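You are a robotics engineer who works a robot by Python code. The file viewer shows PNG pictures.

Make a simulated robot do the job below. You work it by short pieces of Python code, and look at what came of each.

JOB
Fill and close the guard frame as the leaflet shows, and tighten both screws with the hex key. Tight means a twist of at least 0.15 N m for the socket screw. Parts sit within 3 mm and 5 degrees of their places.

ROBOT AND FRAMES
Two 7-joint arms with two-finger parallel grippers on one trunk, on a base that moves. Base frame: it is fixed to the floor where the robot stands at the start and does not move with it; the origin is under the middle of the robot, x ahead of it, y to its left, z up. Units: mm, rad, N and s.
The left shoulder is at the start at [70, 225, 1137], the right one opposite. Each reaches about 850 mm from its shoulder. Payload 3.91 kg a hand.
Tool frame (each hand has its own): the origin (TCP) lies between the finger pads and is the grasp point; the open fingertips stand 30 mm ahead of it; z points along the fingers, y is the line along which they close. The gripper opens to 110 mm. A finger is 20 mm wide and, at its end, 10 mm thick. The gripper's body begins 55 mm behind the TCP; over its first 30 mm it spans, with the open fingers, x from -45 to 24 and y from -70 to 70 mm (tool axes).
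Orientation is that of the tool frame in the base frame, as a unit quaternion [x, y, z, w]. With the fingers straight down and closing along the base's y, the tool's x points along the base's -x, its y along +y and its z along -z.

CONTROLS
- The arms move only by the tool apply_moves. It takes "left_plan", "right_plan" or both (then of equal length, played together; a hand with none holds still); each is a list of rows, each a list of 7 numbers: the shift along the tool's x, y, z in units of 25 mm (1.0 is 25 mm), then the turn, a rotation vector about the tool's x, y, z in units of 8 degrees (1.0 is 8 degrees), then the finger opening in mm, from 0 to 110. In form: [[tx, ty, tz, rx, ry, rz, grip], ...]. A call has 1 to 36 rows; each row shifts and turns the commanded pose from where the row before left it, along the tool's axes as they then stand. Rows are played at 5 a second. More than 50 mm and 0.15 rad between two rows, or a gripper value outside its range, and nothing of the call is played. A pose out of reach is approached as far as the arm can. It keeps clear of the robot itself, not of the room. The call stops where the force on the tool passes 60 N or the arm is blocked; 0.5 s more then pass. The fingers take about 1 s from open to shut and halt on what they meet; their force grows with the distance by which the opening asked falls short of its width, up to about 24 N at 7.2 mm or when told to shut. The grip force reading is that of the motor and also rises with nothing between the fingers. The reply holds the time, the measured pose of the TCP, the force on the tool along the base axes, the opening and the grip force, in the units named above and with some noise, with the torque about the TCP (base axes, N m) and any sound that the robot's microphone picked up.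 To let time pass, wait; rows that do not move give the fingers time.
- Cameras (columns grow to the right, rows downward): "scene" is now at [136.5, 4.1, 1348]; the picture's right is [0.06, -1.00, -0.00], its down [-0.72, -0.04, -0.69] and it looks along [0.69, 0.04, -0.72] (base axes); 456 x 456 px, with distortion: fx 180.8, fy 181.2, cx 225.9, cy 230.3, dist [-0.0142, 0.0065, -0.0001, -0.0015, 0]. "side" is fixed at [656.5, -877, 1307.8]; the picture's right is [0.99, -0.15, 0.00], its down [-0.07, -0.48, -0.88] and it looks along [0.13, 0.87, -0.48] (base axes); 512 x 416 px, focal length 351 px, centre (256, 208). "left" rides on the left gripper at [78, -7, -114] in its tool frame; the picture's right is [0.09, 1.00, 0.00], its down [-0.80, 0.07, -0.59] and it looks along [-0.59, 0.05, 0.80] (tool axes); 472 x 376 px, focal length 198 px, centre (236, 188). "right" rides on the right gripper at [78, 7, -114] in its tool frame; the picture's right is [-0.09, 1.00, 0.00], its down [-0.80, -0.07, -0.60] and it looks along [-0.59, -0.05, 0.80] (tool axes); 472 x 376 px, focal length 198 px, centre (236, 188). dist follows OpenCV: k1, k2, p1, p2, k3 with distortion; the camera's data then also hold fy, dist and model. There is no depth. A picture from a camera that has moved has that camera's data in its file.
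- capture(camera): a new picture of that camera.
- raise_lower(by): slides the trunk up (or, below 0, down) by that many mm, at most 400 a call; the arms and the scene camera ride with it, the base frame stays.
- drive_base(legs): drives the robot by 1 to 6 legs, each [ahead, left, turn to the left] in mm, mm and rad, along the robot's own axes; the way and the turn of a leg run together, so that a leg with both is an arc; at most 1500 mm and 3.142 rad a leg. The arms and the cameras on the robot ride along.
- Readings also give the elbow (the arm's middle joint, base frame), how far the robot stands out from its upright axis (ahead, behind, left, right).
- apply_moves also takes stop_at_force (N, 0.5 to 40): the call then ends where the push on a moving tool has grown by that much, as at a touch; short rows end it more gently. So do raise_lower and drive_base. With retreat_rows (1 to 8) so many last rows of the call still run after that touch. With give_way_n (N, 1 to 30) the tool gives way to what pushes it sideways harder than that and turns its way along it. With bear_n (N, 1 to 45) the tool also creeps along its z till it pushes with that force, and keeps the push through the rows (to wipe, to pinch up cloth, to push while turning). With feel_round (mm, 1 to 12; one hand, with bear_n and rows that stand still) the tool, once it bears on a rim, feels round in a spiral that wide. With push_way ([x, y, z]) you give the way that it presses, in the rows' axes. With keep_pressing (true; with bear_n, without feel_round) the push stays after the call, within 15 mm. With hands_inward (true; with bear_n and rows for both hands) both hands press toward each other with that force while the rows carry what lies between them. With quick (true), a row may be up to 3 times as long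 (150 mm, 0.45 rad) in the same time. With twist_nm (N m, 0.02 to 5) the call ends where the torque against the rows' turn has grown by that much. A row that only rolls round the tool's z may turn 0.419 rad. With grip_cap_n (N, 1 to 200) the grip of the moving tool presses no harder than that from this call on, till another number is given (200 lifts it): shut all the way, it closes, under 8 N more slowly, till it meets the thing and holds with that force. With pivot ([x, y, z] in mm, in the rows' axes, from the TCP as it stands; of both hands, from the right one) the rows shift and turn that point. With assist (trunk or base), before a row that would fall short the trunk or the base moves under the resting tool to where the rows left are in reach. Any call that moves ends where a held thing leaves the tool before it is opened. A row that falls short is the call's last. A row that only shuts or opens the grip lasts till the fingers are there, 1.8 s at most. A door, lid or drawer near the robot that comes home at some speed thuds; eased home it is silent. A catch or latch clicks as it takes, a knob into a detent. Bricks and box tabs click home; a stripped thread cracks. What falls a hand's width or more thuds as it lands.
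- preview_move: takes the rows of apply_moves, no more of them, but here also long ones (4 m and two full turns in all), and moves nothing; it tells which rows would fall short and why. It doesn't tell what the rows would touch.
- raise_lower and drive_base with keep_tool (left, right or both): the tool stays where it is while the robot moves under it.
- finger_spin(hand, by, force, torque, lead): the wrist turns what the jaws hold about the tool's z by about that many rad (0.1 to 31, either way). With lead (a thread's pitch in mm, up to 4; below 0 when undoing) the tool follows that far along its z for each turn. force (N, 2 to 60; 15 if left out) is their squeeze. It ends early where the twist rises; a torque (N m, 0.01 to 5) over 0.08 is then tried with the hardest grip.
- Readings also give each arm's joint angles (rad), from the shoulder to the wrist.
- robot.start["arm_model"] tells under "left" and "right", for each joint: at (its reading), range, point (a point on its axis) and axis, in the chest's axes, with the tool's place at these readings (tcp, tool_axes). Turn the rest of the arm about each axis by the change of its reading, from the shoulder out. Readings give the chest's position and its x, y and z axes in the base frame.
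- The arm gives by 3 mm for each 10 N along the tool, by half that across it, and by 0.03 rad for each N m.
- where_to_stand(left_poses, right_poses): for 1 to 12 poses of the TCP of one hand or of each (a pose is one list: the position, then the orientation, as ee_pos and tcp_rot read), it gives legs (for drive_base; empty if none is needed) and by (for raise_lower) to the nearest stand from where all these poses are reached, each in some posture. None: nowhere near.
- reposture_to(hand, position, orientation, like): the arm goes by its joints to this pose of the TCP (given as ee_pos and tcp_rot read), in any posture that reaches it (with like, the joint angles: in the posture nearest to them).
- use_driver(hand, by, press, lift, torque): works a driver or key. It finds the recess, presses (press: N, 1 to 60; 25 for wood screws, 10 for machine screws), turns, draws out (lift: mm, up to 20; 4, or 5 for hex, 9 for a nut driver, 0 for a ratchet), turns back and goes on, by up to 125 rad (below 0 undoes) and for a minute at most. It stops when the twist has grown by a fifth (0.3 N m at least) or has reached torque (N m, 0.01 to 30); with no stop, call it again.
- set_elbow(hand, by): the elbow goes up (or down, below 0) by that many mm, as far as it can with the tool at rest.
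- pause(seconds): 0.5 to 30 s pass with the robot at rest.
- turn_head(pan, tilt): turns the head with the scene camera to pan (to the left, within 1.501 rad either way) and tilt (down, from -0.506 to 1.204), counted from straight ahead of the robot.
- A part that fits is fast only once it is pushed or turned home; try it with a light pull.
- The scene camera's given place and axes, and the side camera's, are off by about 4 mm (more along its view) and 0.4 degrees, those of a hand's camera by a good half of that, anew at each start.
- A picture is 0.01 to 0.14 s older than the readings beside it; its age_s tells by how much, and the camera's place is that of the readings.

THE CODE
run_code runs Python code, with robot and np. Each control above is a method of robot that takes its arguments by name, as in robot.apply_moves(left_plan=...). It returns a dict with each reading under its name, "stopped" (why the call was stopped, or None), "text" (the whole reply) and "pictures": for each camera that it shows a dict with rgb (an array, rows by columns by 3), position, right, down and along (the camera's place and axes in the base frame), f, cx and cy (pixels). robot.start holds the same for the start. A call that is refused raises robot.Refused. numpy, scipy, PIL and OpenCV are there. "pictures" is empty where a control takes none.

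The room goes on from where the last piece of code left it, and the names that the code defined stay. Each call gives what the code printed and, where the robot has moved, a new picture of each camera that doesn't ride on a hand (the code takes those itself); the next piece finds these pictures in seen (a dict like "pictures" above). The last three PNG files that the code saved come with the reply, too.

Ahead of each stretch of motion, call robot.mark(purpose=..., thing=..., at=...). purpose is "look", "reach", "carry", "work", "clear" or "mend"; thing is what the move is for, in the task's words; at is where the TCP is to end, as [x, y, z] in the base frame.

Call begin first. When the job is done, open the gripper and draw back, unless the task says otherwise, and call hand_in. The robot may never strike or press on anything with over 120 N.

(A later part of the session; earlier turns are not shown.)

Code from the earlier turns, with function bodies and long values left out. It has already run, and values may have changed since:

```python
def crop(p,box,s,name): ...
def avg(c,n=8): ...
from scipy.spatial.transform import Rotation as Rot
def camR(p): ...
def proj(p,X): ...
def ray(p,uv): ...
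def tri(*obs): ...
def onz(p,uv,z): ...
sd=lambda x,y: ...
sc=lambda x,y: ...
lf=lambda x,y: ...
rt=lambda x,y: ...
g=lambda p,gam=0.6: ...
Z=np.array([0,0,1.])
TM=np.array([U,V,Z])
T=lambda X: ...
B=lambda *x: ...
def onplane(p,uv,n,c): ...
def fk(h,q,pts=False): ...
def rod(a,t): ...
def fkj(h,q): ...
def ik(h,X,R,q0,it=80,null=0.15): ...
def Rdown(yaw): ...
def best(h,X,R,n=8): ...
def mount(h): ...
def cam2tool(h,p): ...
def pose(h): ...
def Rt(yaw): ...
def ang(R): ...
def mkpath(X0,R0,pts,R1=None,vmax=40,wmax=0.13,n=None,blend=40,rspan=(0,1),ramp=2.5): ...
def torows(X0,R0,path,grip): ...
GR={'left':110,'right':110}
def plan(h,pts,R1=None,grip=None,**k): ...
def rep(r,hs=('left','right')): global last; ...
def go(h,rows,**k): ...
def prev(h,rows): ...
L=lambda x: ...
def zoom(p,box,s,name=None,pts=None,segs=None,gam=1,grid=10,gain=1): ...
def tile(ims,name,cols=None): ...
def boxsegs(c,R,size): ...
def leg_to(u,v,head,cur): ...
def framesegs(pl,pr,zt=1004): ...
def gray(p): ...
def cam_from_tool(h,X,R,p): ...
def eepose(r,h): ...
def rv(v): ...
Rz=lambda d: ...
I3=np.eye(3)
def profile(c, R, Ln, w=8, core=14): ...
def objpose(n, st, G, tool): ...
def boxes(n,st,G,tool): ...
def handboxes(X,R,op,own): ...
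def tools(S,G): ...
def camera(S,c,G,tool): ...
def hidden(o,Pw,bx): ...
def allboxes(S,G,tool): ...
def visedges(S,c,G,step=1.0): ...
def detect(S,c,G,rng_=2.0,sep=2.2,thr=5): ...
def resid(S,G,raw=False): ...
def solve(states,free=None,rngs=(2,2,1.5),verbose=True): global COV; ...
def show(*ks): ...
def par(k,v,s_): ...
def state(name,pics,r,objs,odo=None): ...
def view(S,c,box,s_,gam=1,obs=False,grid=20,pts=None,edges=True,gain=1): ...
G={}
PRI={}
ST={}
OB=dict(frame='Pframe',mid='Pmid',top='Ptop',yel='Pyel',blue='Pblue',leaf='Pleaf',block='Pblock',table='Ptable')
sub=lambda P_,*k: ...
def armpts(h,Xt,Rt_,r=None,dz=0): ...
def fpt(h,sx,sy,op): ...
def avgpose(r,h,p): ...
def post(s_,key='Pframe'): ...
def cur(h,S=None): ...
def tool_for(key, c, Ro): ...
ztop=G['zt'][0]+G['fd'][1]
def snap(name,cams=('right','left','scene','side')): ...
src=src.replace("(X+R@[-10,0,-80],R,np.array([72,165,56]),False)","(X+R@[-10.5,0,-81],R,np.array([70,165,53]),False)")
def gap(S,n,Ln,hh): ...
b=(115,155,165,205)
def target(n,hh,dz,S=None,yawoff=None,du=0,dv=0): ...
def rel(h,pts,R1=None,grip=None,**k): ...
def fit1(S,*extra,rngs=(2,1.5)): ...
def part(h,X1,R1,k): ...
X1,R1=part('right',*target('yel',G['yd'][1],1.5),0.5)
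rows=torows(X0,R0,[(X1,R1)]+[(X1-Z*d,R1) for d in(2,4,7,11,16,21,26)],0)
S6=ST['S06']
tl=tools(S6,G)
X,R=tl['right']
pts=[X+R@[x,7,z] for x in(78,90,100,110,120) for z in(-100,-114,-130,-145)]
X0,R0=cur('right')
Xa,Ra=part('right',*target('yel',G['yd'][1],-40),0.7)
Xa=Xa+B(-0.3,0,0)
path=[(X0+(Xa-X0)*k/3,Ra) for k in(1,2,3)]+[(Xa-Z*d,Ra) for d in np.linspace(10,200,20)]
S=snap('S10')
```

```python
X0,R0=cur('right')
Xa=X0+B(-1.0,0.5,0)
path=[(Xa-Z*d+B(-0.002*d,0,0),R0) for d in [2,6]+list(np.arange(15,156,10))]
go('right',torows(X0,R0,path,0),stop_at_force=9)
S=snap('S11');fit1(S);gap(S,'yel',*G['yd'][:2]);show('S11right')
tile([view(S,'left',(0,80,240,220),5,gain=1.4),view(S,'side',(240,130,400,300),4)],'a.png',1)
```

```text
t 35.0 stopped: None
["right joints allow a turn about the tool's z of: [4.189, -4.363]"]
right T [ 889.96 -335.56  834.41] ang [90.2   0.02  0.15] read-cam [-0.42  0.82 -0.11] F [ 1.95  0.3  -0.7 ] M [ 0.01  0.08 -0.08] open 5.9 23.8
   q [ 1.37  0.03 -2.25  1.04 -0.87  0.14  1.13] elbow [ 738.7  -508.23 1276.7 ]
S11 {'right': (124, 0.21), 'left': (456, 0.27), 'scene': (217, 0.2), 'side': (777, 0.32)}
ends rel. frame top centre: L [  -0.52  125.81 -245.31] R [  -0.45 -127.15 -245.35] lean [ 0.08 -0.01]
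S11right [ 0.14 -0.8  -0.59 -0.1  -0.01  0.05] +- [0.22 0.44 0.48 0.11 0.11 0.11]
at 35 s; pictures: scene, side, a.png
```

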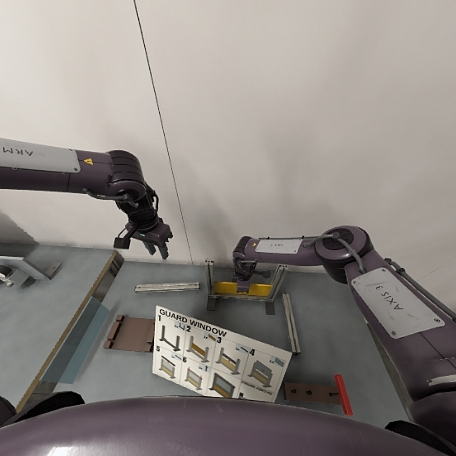

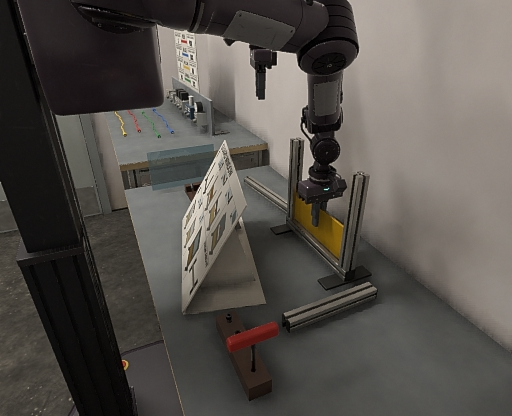

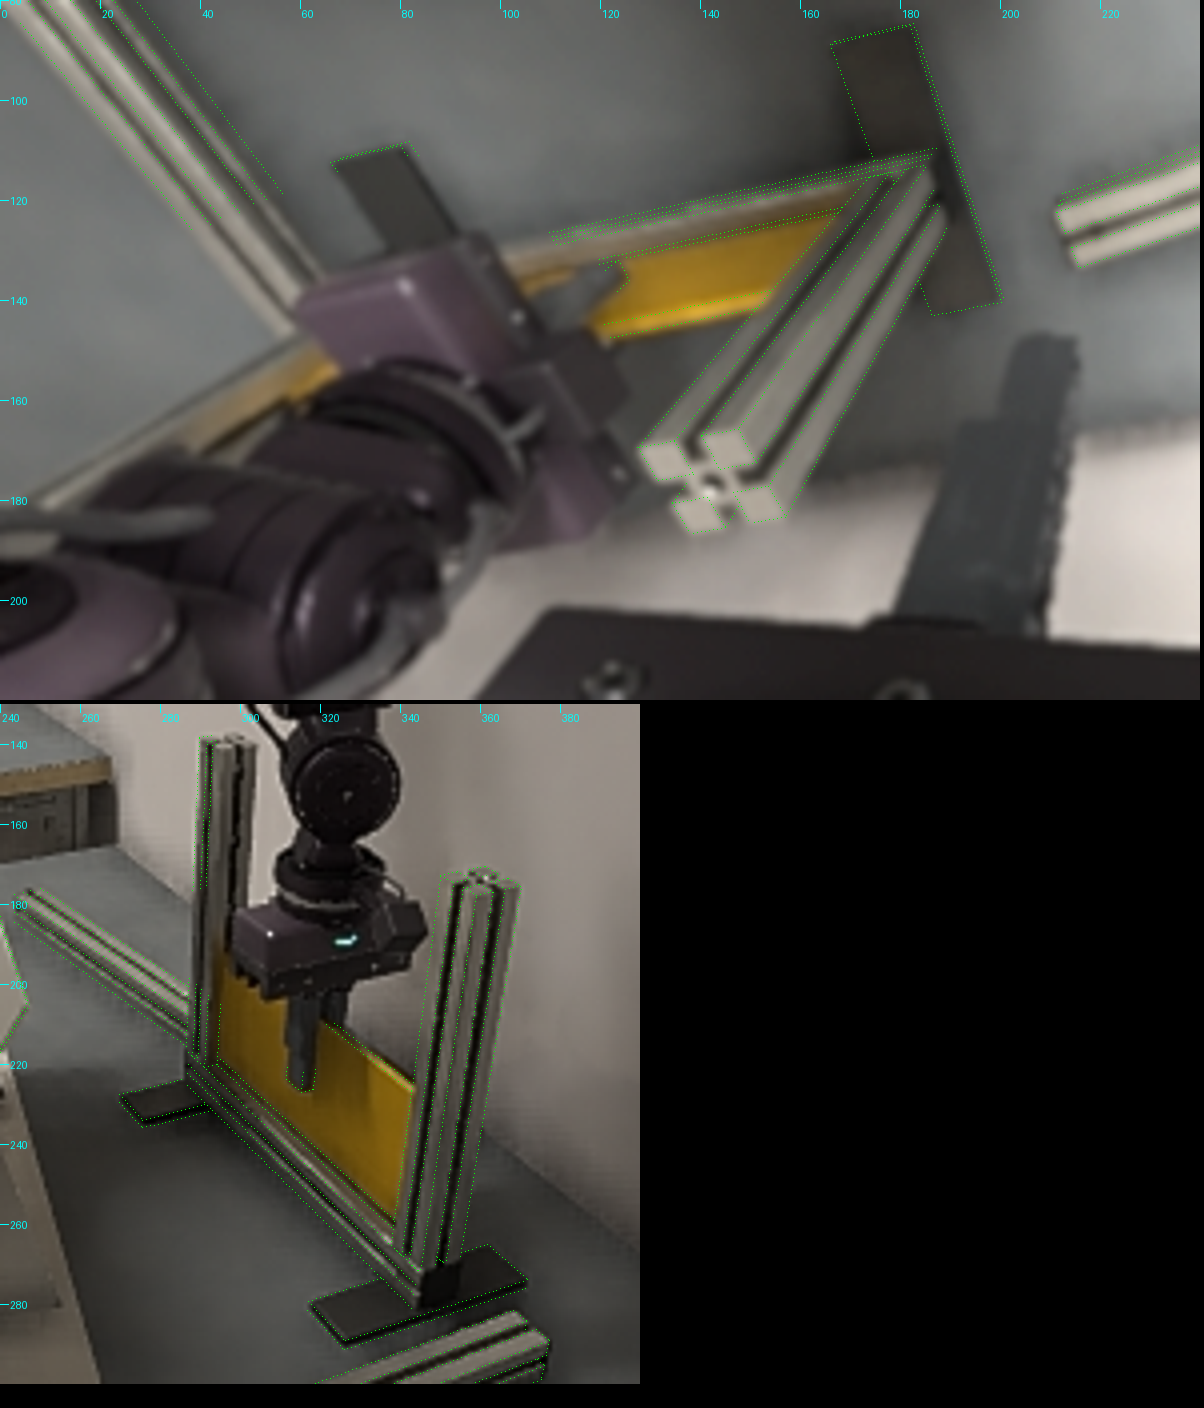

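```python
X0,R0=cur('right')
path=[(X0+B(0.5,0.2,0)-Z*d,R0) for d in [3,6,8,10,12,14,16,18,20]]
go('right',torows(X0,R0,path,0),stop_at_force=7)
S=snap('S12');fit1(S);gap(S,'yel',*G['yd'][:2]);show('S12right')
```

```text
t 37.2 stopped: stopped in row 8 (right hand): the force on the tool changed by as much as was asked; the commanded pose now lies on the row's line, as far along as the tool got
["right joints allow a turn about the tool's z of: [4.189, -4.363]", "stopped in row 8 (right hand): the force on the tool changed by as much as was asked; the commanded pose now lies on the row's line, as far along as the tool got"]
right T [ 889.93 -333.81  821.92] ang [90.15  0.11  0.  ] read-cam [ 0.17 -1.19  0.28] F [-0.95 -1.19 -0.3 ] M [ 0.08  0.05 -0.01] open 5.9 23.7
   q [ 1.32  0.02 -2.21  0.97 -0.89  0.12  1.08] elbow [ 737.22 -507.2  1263.3 ]
S12 {'right': (207, 0.27), 'left': (474, 0.29), 'scene': (219, 0.21), 'side': (785, 0.32)}
ends rel. frame top centre: L [  -0.03  126.22 -258.23] R [   0.13 -126.74 -257.58] lean [0.05 0.15]
S12right [ 0.37 -0.94 -0.88 -0.1  -0.01  0.02] +- [0.18 0.45 0.46 0.11 0.11 0.1 ]
at 37 s; pictures: scene, side
```

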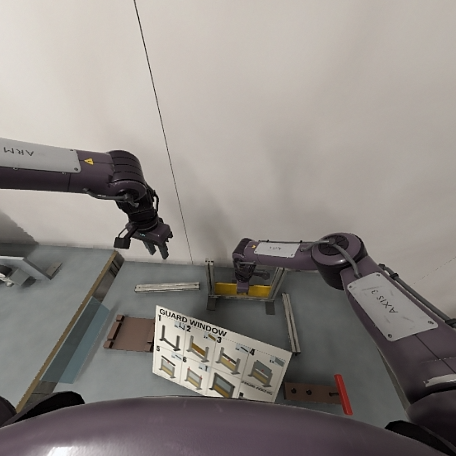

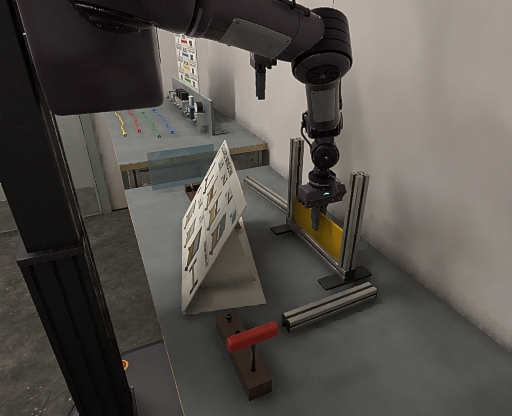

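```python
def handpts(op):
    o=[]
    def bx(x0,x1,y0,y1,z0,z1):
        for x in np.linspace(x0,x1,max(2,int((x1-x0)/14)+1)):
            for y in np.linspace(y0,y1,max(2,int(abs(y1-y0)/14)+1)):
                for z in np.linspace(z0,z1,max(2,int((z1-z0)/14)+1)): o.append((x,y,z))
    for s_ in(-1,1): bx(-10,10,s_*op/2,s_*(op/2+16),-55,30)
    bx(-24,26,-80,80,-105,-55);bx(-47,-24,-35,35,-105,-55);bx(70,105,-22,22,-145,-108);bx(-50,50,-50,50,-300,-110)
    return np.array(o)
def obstacles():
    f=G['Pframe'];zt=G['zt'][0];o={}
    o['postL']=(np.array([f[0],f[1]+135,zt+145]),I3,np.array([30,30,290]));o['postR']=(np.array([f[0],f[1]-135,zt+145]),I3,np.array([30,30,290]))
    o['leaf']=boxes('leaf','Pleaf',G,None)[0][:3];o['wall']=(np.array([1110,0,1000]),I3,np.array([100,3000,2000]))
    o['table2']=(np.array([740,820,700]),I3,np.array([640,1000,230]));o.update(XO);return o
XO={'key':(np.array([565,-640,800.]),I3,np.array([105,24,100]))}
def clear(h,path,op,held=None,skip=()):
    hp_=handpts(op)
    if held is not None: hp_=np.vstack([hp_,held])
    A=np.array(last['chest axes']).T;C=np.array(last['chest position']);q=np.array(last[h+'_joint angles']);res={};ra={};mm=9
    for i,(X,R) in enumerate(path):
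        Pw=T(X+hp_@R.T);q,err,mg,_=ik(h,A.T@(X-C),A.T@R,q,null=.02,it=14);ps=T(fkj(h,q)[3]@A.T+C);mm=min(mm,mg)
        arm=np.vstack([np.linspace(ps[1],ps[3],10),np.linspace(ps[3],ps[4],10)])
        for n,(c,Rb,sz) in obstacles().items():
            if n in skip: continue
            dist=lambda Q:np.linalg.norm(np.maximum(np.abs((Q-c)@Rb)-sz/2,0),axis=1).min()
            res[n]=min(res.get(n,(999,0)),(round(dist(Pw)),i));ra[n]=min(ra.get(n,999),round(dist(arm)-60))
    print('hand',{k:v for k,v in res.items() if v[0]<120},'arm',{k:v for k,v in ra.items() if v<120},'q',q,round(mm,2))
m=G['Pmid'];RM=Rt(np.radians(m[2]));zt=G['zt'][0]
X0,R0=cur('right')
XO['yel']=(np.array([890,-338,796.]),I3,np.array([6,253,96]))
pv=B(m[0]-25,m[1]-1,905)
pa=mkpath(X0,R0,[X0+Z*120,B(800,-380,1050),B(772,-545,1040),pv],RM,rspan=(0.3,0.9),blend=70,vmax=42)
print(len(pa));clear('right',pa,56);clear('right',pa[6:],56)
pb=mkpath(pv,RM,[B(m[0],m[1],820),B(m[0],m[1],zt+33.5)]);clear('right',pb,56)
prev('right',torows(X0,R0,pa+pb,56))
```

```text
22
hand {'postL': (67, 0), 'postR': (17, 3), 'leaf': (83, 21), 'wall': (90, 0), 'yel': (25, 0)} arm {'postL': 83, 'postR': 91, 'wall': 111} q [ 1.31  1.   -1.88  1.84 -1.09 -0.27  2.35] 0.15
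hand {'postL': (86, 0), 'postR': (44, 5), 'leaf': (83, 15), 'wall': (118, 0), 'yel': (98, 0)} arm {} q [ 1.31  1.   -1.89  1.85 -1.08 -0.27  2.35] 0.18
hand {'postR': (34, 4), 'leaf': (80, 0), 'key': (89, 5), 'yel': (59, 5)} arm {'postR': 48} q [ 0.92  0.72 -1.76  1.28 -0.82 -0.28  2.05] 0.42
every row is in reach
at 37 s; pictures: scene, side
```

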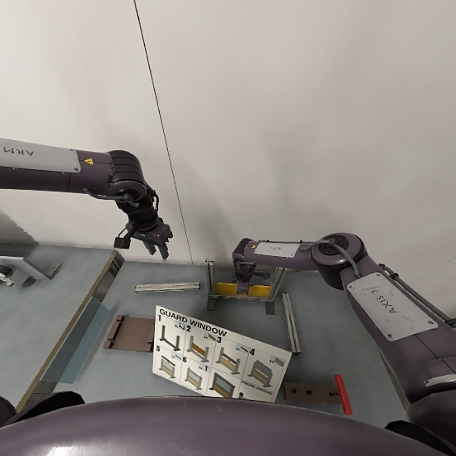

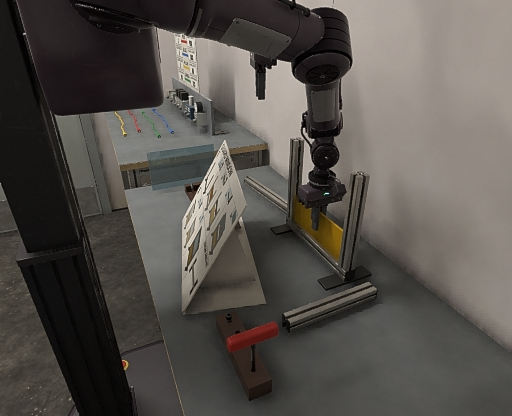

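```python
robot.mark(purpose='clear',thing='yellow panel',at=L(X0+Z*120))
r=robot.apply_moves(right_plan=[[0,0,0,0,0,0,56]]);GR['right']=56;rep(r,('right',))
assert r['right_opening']>45
robot.mark(purpose='reach',thing='middle bar',at=L(B(m[0],m[1],zt+33.5)))
go('right',torows(X0,R0,pa,56))
par('PyelF',[890,-338.3,795.5,0,0,90],[.5,1,2,.1,.3,.1]);OB['yel']='PyelF'
S=snap('S13');fit1(S,'PyelF','Pmid','midl');show('PyelF','Pmid','midl','S13right');gap(S,'yel',*G['yd'][:2])
tile([view(S,'right',(150,0,330,220),4,edges=False,gam=.7),view(S,'right',(150,0,330,220),4,gam=.7)],'a.png')
```

```text
t 38.4 stopped: None
["right joints allow a turn about the tool's z of: [4.189, -4.363]"]
right T [ 889.99 -333.97  822.24] ang [90.11  0.01 -0.05] read-cam [ 0.18 -1.15  0.16] F [ 0.26 -0.18  0.8 ] M [ 0.04 -0.01 -0.03] open 55.7 0.1
   q [ 1.32  0.02 -2.21  0.97 -0.89  0.12  1.08] elbow [ 734.85 -504.89 1263.5 ]
t 43.8 stopped: None
["right joints allow a turn about the tool's z of: [0.524, -5.585]"]
right T [ 767.55 -552.57  906.37] ang [ 1.13 -0.23  0.21] read-cam [-0.55  1.94 -1.17] F [ 0.53 -0.35 -0.4 ] M [ 0.02 -0.03 -0.02] open 55.7 0.0
   q [ 1.51  0.96 -2.13  1.88 -0.98 -0.21  2.43] elbow [ 633.28 -753.17 1326.7 ]
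S13 {'right': (449, 0.24), 'left': (607, 0.32), 'scene': (211, 0.19), 'side': (604, 0.3)}
PyelF [ 890.22 -338.3   796.75    0.01    0.01   90.  ] +- [0.41 1.   1.42 0.1  0.29 0.1 ]
Pmid [ 794.21 -551.15    1.39] +- [0.5  0.19 0.11]
midl [234.79] +- [0.74]
S13right [ 0.41  0.01 -0.45 -0.22 -0.05 -0.01] +- [0.35 0.28 0.45 0.07 0.1  0.06]
ends rel. frame top centre: L [   0.16  126.47 -257.49] R [   0.25 -126.49 -257.46] lean [0.01 0.01]
at 44 s; pictures: scene, side, a.png
```

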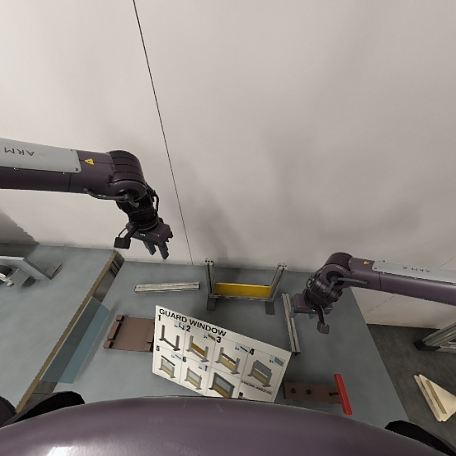

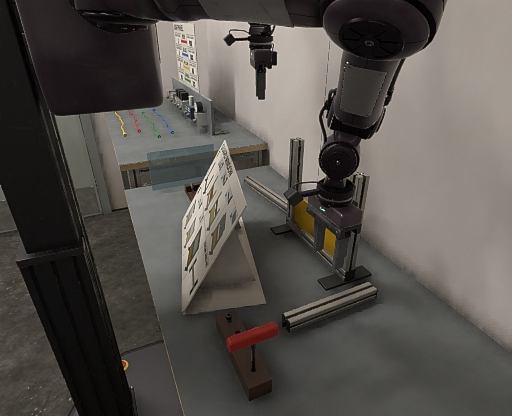

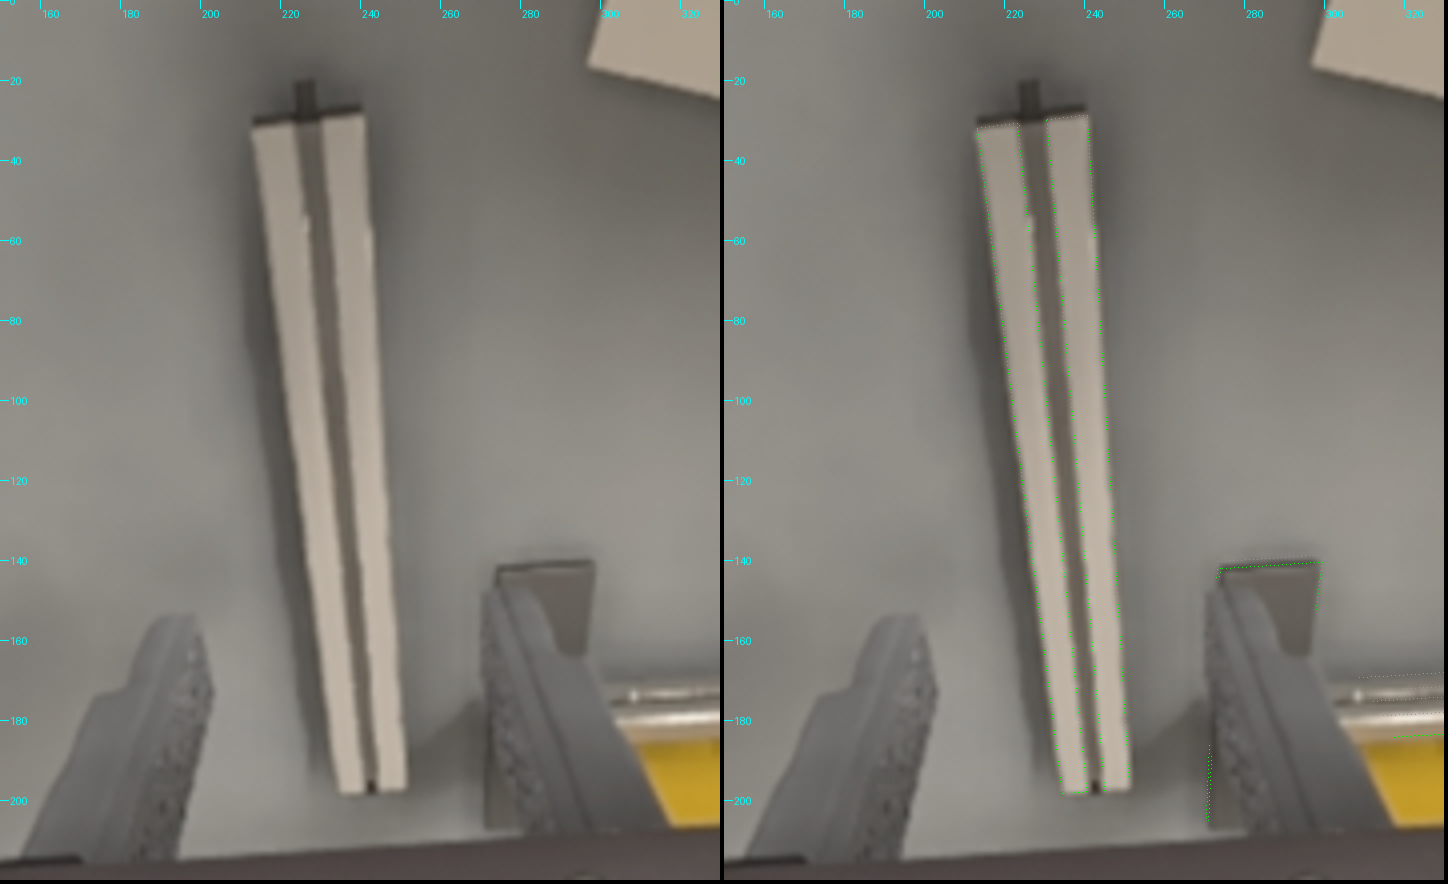

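```python
m=G['Pmid'];RM=Rt(np.radians(m[2]))
go('right',rel('right',[B(m[0]+1,m[1],820),B(m[0]+1,m[1],zt+34.5)],RM,56,vmax=30))
S=snap('S14');fit1(S);show('S14right');print(T(cur('right')[0]),ang(cur('right')[1]))
S13=ST['S13'];c,R=objpose('mid','Pmid',G,None)
pts=[c+R@[-x,y,z] for x in(117.5,126) for y in(-3,3) for z in(-6,6)]
tile([view(S13,'right',(208,10,248,40),15,edges=False,gam=.6,pts=pts),view(ST['S01'],'right',(60,25,100,55),15,edges=False,gam=.5,pts=pts),view(S13,'side',(270,305,310,335),15,edges=False,gam=.5,pts=pts),view(S,'right',(86,0,386,225),2,gam=.7)],'a.png',2)
```

```text
t 45.8 stopped: None
["right joints allow a turn about the tool's z of: [3.665, -5.411]"]
right T [ 796.38 -550.15  750.3 ] ang [1.75 0.22 0.05] read-cam [-0.58  0.96  0.9 ] F [0.15 0.17 1.6 ] M [-0.07 -0.    0.  ] open 55.8 0.4
   q [ 1.13  0.66 -2.12  1.32 -0.69 -0.16  2.24] elbow [ 667.23 -690.21 1236.8 ]
S14 {'right': (270, 0.29), 'left': (530, 0.3), 'scene': (204, 0.2), 'side': (516, 0.29)}
S14right [-0.83  0.2  -1.72 -0.09  0.03 -0.02] +- [0.3  0.1  0.29 0.11 0.12 0.08]
[ 795.26 -549.47  749.03] [1.64 0.21 0.03]
at 46 s; pictures: scene, side, a.png
```

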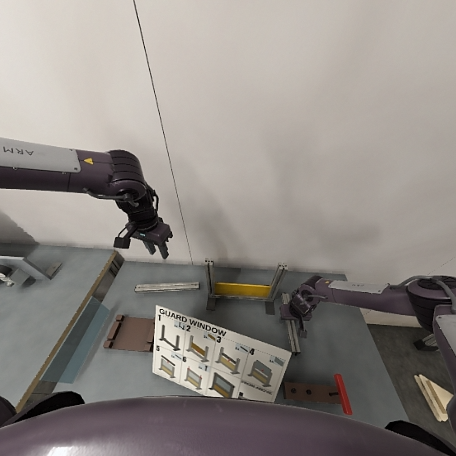

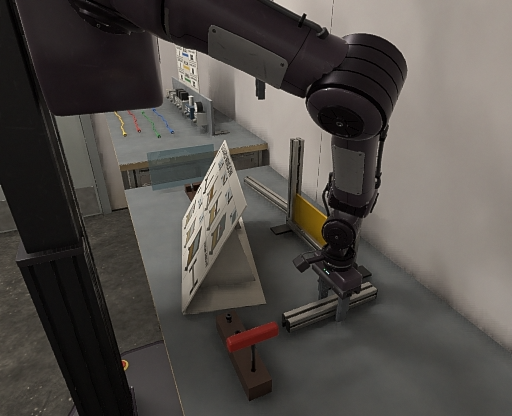

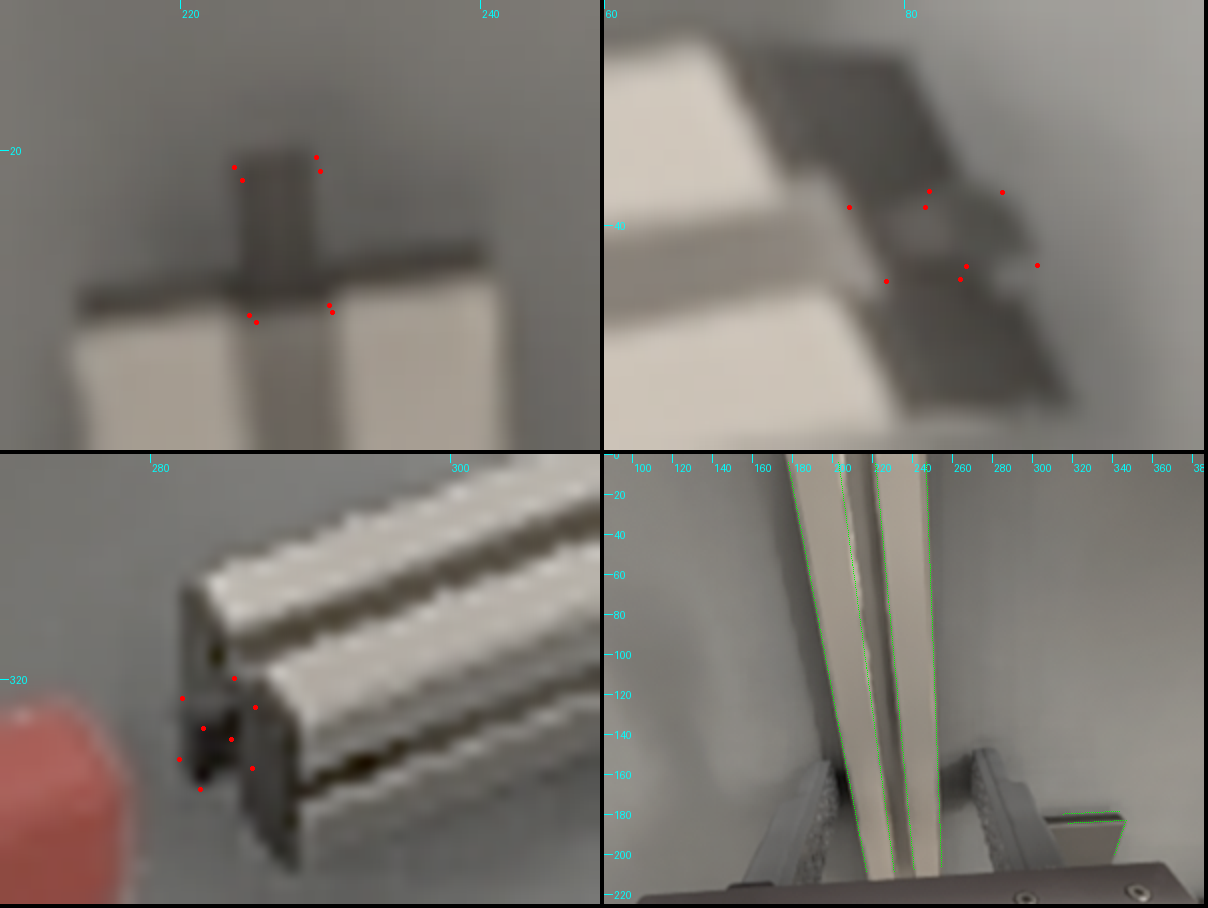

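```python
X0,R0=cur('right')
rows=torows(X0,R0,[(X0+B(0,-1.4,1.0),R0)],56)+[[0,0,0,0,0,0,0]]
go('right',rows)
S=snap('S15');fit1(S);show('S15right');X0,R0=cur('right');print(T(X0),ang(R0))
def attach(n,h,key,S,sig):
    X,R=tools(S,G)[h];c,Ro=objpose(n,S['objs'][n],G,tools(S,G))
    if Ro[:,0]@R[:,0]<0: Ro=Ro@Rz(180)
    par(key,[*(R.T@(c-X)),*np.degrees(Rot.from_matrix(R.T@Ro@np.diag([1.,-1,-1])).as_rotvec())],sig);OB[n]=(h,key);print(key,G[key])
attach('mid','right','PmidH',S,[.7,.7,1,.5,.4,.4])
held=np.array([[x,y,z] for x in np.linspace(-127,127,20) for y in(-15,15) for z in(3,33)])
X1,R1=tool_for('PmidH',np.array([G['Pframe'][0],G['Pframe'][1],ztop+27]),Rz(G['Pframe'][2]+180))
pa=mkpath(X0,R0,[X0+Z*100,B(790,-548,1085),X1+B(-3,-25,30),X1],R1,rspan=(0.5,0.93),blend=50,vmax=42)
print(len(pa));clear('right',pa,30,held);clear('right',pa[:-4],30,held);prev('right',torows(X0,R0,pa,0))
view(S,'right',(86,0,386,225),3,gam=.7).save('a.png')
```

```text
t 47.0 stopped: None
["right joints allow a turn about the tool's z of: [3.665, -5.411]"]
right T [ 798.05 -551.57  749.9 ] ang [1.72 0.23 0.11] read-cam [-2.21  1.02 -0.  ] F [ 0.26  0.55 -0.5 ] M [ 0.01 -0.02 -0.02] open 29.9 24.0
   q [ 1.13  0.67 -2.12  1.33 -0.69 -0.16  2.24] elbow [ 664.23 -693.22 1232.1 ]
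S15 {'right': (264, 0.25), 'left': (526, 0.3), 'scene': (201, 0.19), 'side': (504, 0.29)}
S15right [-1.09 -0.31 -0.48 -0.03  0.04  0.04] +- [0.31 0.1  0.29 0.11 0.11 0.08]
[ 795.85 -551.36  749.42] [1.68 0.13 0.07]
PmidH [ 1.67  0.24 17.22  0.07  0.14  0.29]
30
hand {'postL': (9, 29), 'postR': (9, 29), 'leaf': (82, 13), 'wall': (89, 29), 'key': (78, 0), 'yel': (60, 0)} arm {'postR': 44} q [ 1.8   0.22 -2.03  1.45 -1.19  0.27  1.23] 0.0
hand {'postL': (55, 25), 'postR': (28, 15), 'leaf': (82, 13), 'wall': (103, 25), 'key': (78, 0), 'yel': (60, 0)} arm {'postR': 44} q [ 1.87  0.4  -2.01  1.63 -1.23  0.26  1.35] 0.0
every row is in reach
at 47 s; pictures: scene, side, a.png
```

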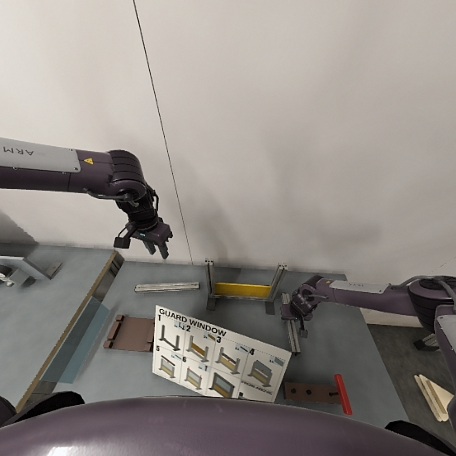

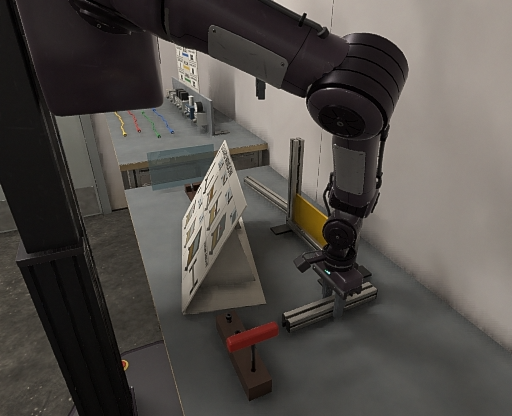

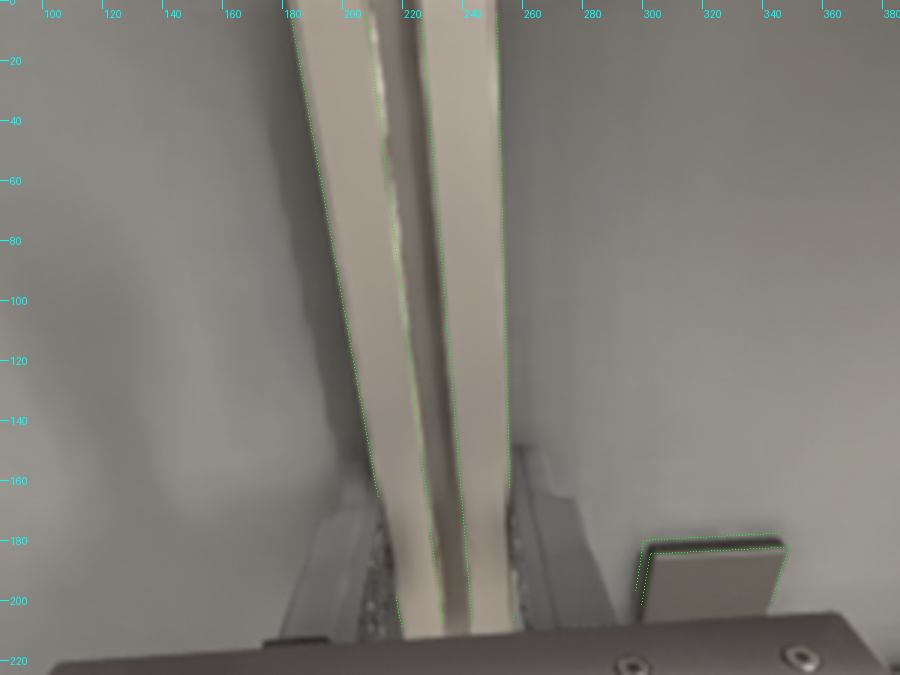

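```python
robot.mark(purpose='carry',thing='middle bar',at=L(X1-Z*180))
go('right',torows(X0,R0,pa,0))
src=src.replace("Ln=G[n+'l'][0];o=profile(c,R,Ln)\n","Ln=G[n+'l'][0];o=profile(c,R,Ln)\n        if n=='mid': o.append((c,R,G['pin'],True))\n");exec(src)
par('pin',[253,5.5,11],[2,1,2])
S=snap('S16');fit1(S,'PmidH');show('PmidH','S16right');gap(S,'mid',G['midl'][0],30)
def ends(S,name='a.png',b=(105,150,165,205),b2=(325,145,385,200)):
    tile([view(S,'left',b,11,edges=False,gain=1.4),view(S,'left',b,11,obs=True,gain=1.4),view(S,'side',b2,11,edges=False,gain=1.3),view(S,'side',b2,11,obs=True,gain=1.3)],name,2)
ends(S)
```

```text
t 54.1 stopped: None
["right joints allow a turn about the tool's z of: [1.745, -4.538]"]
right T [ 890.86 -335.92 1053.88] ang [90.42 -0.09 -0.  ] read-cam [-0.59  0.05 -1.88] F [-0.25 -1.28 -0.9 ] M [ 0.03 -0.01 -0.01] open 29.9 23.6
   q [ 1.85  0.22 -2.08  1.5  -1.15  0.3   1.27] elbow [ 739.78 -564.42 1422.3 ]
S16 {'right': (257, 0.3), 'left': (456, 0.3), 'scene': (212, 0.21), 'side': (696, 0.3)}
PmidH [ 2.17  0.33 17.45  0.37  0.08  0.12] +- [0.53 0.16 0.38 0.44 0.21 0.11]
S16right [ 0.36 -0.22  0.17  0.02 -0.05  0.08] +- [0.29 0.46 0.32 0.11 0.08 0.11]
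ends rel. frame top centre: L [  0.03 117.42  14.33] R [   1.33 -117.37   14.41] lean [-0.34  0.02]
at 54 s; pictures: scene, side, a.png
```

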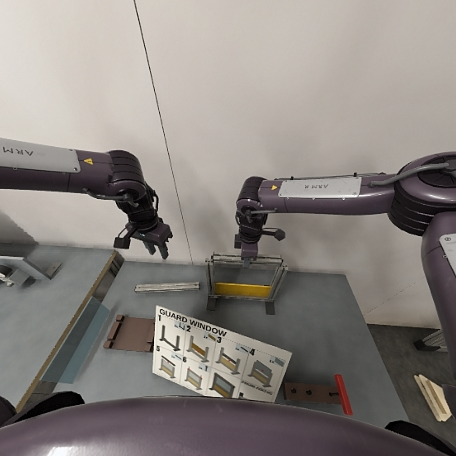

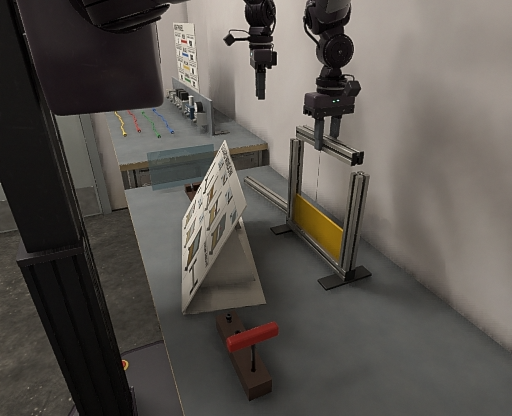

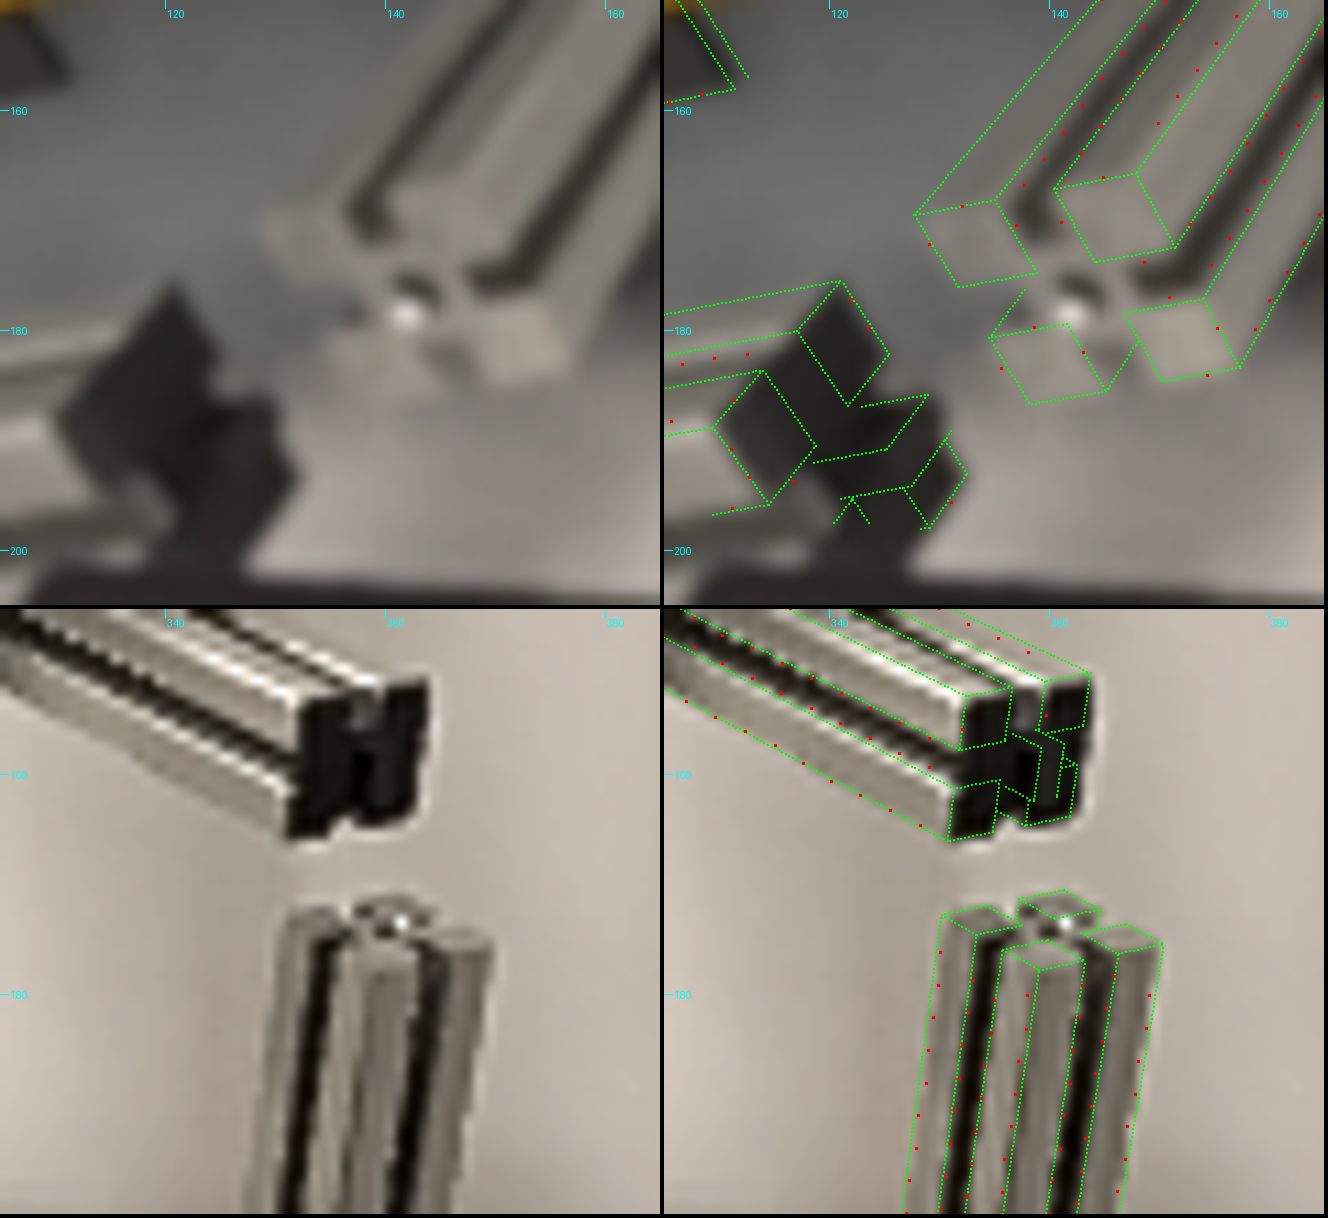

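```python
G['PmidH'][3]=0;PRI['PmidH'][0][3]=0;PRI['PmidH'][1][3]=.1
X1,R1=part('right',*target('mid',30,-4.5,du=-.15),0.9)
X0,R0=cur('right')
go('right',torows(X0,R0,[(X1+Z*d,R1) for d in(14,9,4,0)],0),stop_at_force=5)
S=snap('S17');solve([ST['S16'],S],['S16left','S16right','S16scene','S17left','S17right','S17scene','PmidH'],(2,1.5));show('PmidH','S17right');gap(S,'mid',253,11)
ends(S)
```

```text
t 55.4 stopped: None
["right joints allow a turn about the tool's z of: [1.92, -4.538]"]
right T [ 890.44 -336.13 1035.07] ang [89.98  0.07 -0.47] read-cam [-0.91 -0.58  0.23] F [0.12 1.94 0.4 ] M [-0.25 -0.04  0.07] open 29.9 23.9
   q [ 1.81  0.21 -2.09  1.48 -1.13  0.27  1.28] elbow [ 738.61 -562.64 1414.  ]
S16 {'right': (256, 0.28), 'left': (460, 0.31), 'scene': (211, 0.21), 'side': (696, 0.3)}
S17 {'right': (239, 0.3), 'left': (487, 0.35), 'scene': (211, 0.2), 'side': (689, 0.3)}
PmidH [ 1.95  0.42 17.5   0.03  0.19  0.09] +- [0.47 0.1  0.3  0.1  0.17 0.08]
S17right [-0.25  0.35 -0.34 -0.04 -0.02  0.03] +- [0.3  0.43 0.35 0.11 0.08 0.1 ]
ends rel. frame top centre: L [ -0.58 126.55   4.1 ] R [  -0.76 -126.43    7.05] lean [-0.1   0.67]
at 55 s; pictures: scene, side, a.png
```

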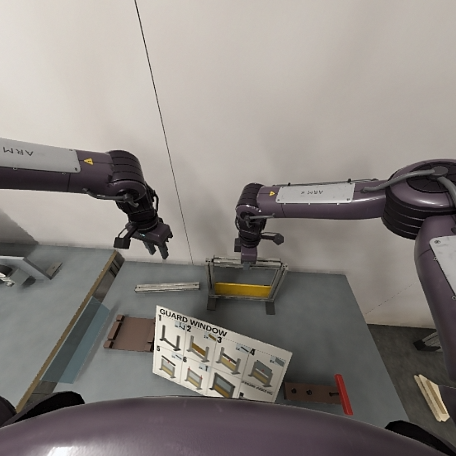

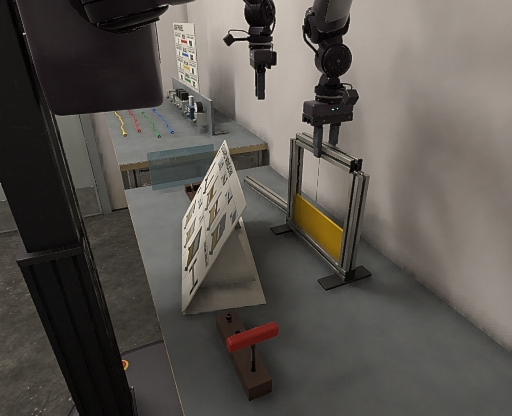

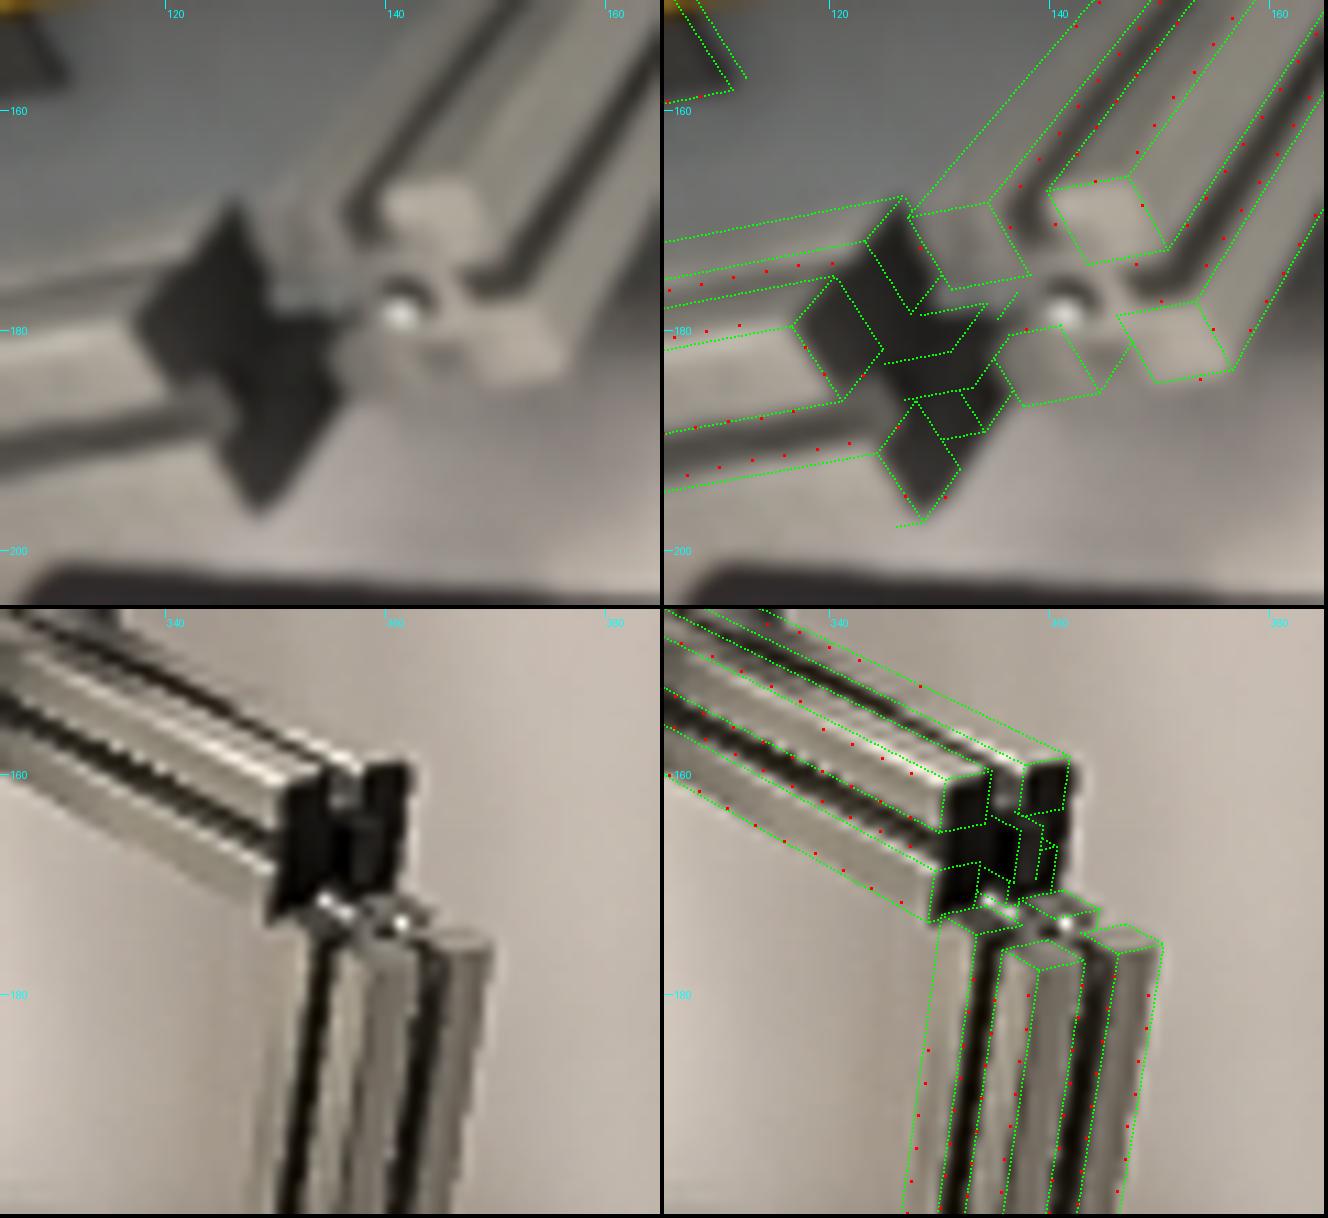

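```python
def nudge(h,steps,rot=None,**k):
    X0,R0=cur(h);R1=R0 if rot is None else TM.T@rv(rot)@TM@R0
    return go(h,torows(X0,R0,[(X0+B(*s_),R1) for s_ in steps],GR[h]),**k)
nudge('right',[(.4,1.2,0),(.4,1.2,-1),(.4,1.2,-3),(.4,1.2,-5),(.4,1.2,-8),(.4,1.2,-12),(.4,1.2,-17)],stop_at_force=5)
S=snap('S18');fit1(S);show('S18right');gap(S,'mid',253,11)
ends(S)
```

```text
t 57.1 stopped: None
["right joints allow a turn about the tool's z of: [1.92, -4.538]"]
right T [ 889.59 -335.46 1016.47] ang [90.01 -0.13  0.06] read-cam [-0.52 -0.29  0.93] F [-0.77  0.21 -2.  ] M [-0.04  0.03  0.11] open 29.9 24.0
   q [ 1.77  0.2  -2.1   1.45 -1.1   0.25  1.27] elbow [ 738.77 -559.79 1404.1 ]
S18 {'right': (223, 0.25), 'left': (504, 0.31), 'scene': (208, 0.2), 'side': (690, 0.31)}
S18right [ 0.03  0.26  0.16 -0.12  0.    0.09] +- [0.29 0.37 0.32 0.09 0.12 0.11]
ends rel. frame top centre: L [ -1.2  127.44 -12.79] R [  -1.05 -125.55  -11.59] lean [0.12 0.27]
at 57 s; pictures: scene, side, a.png
```

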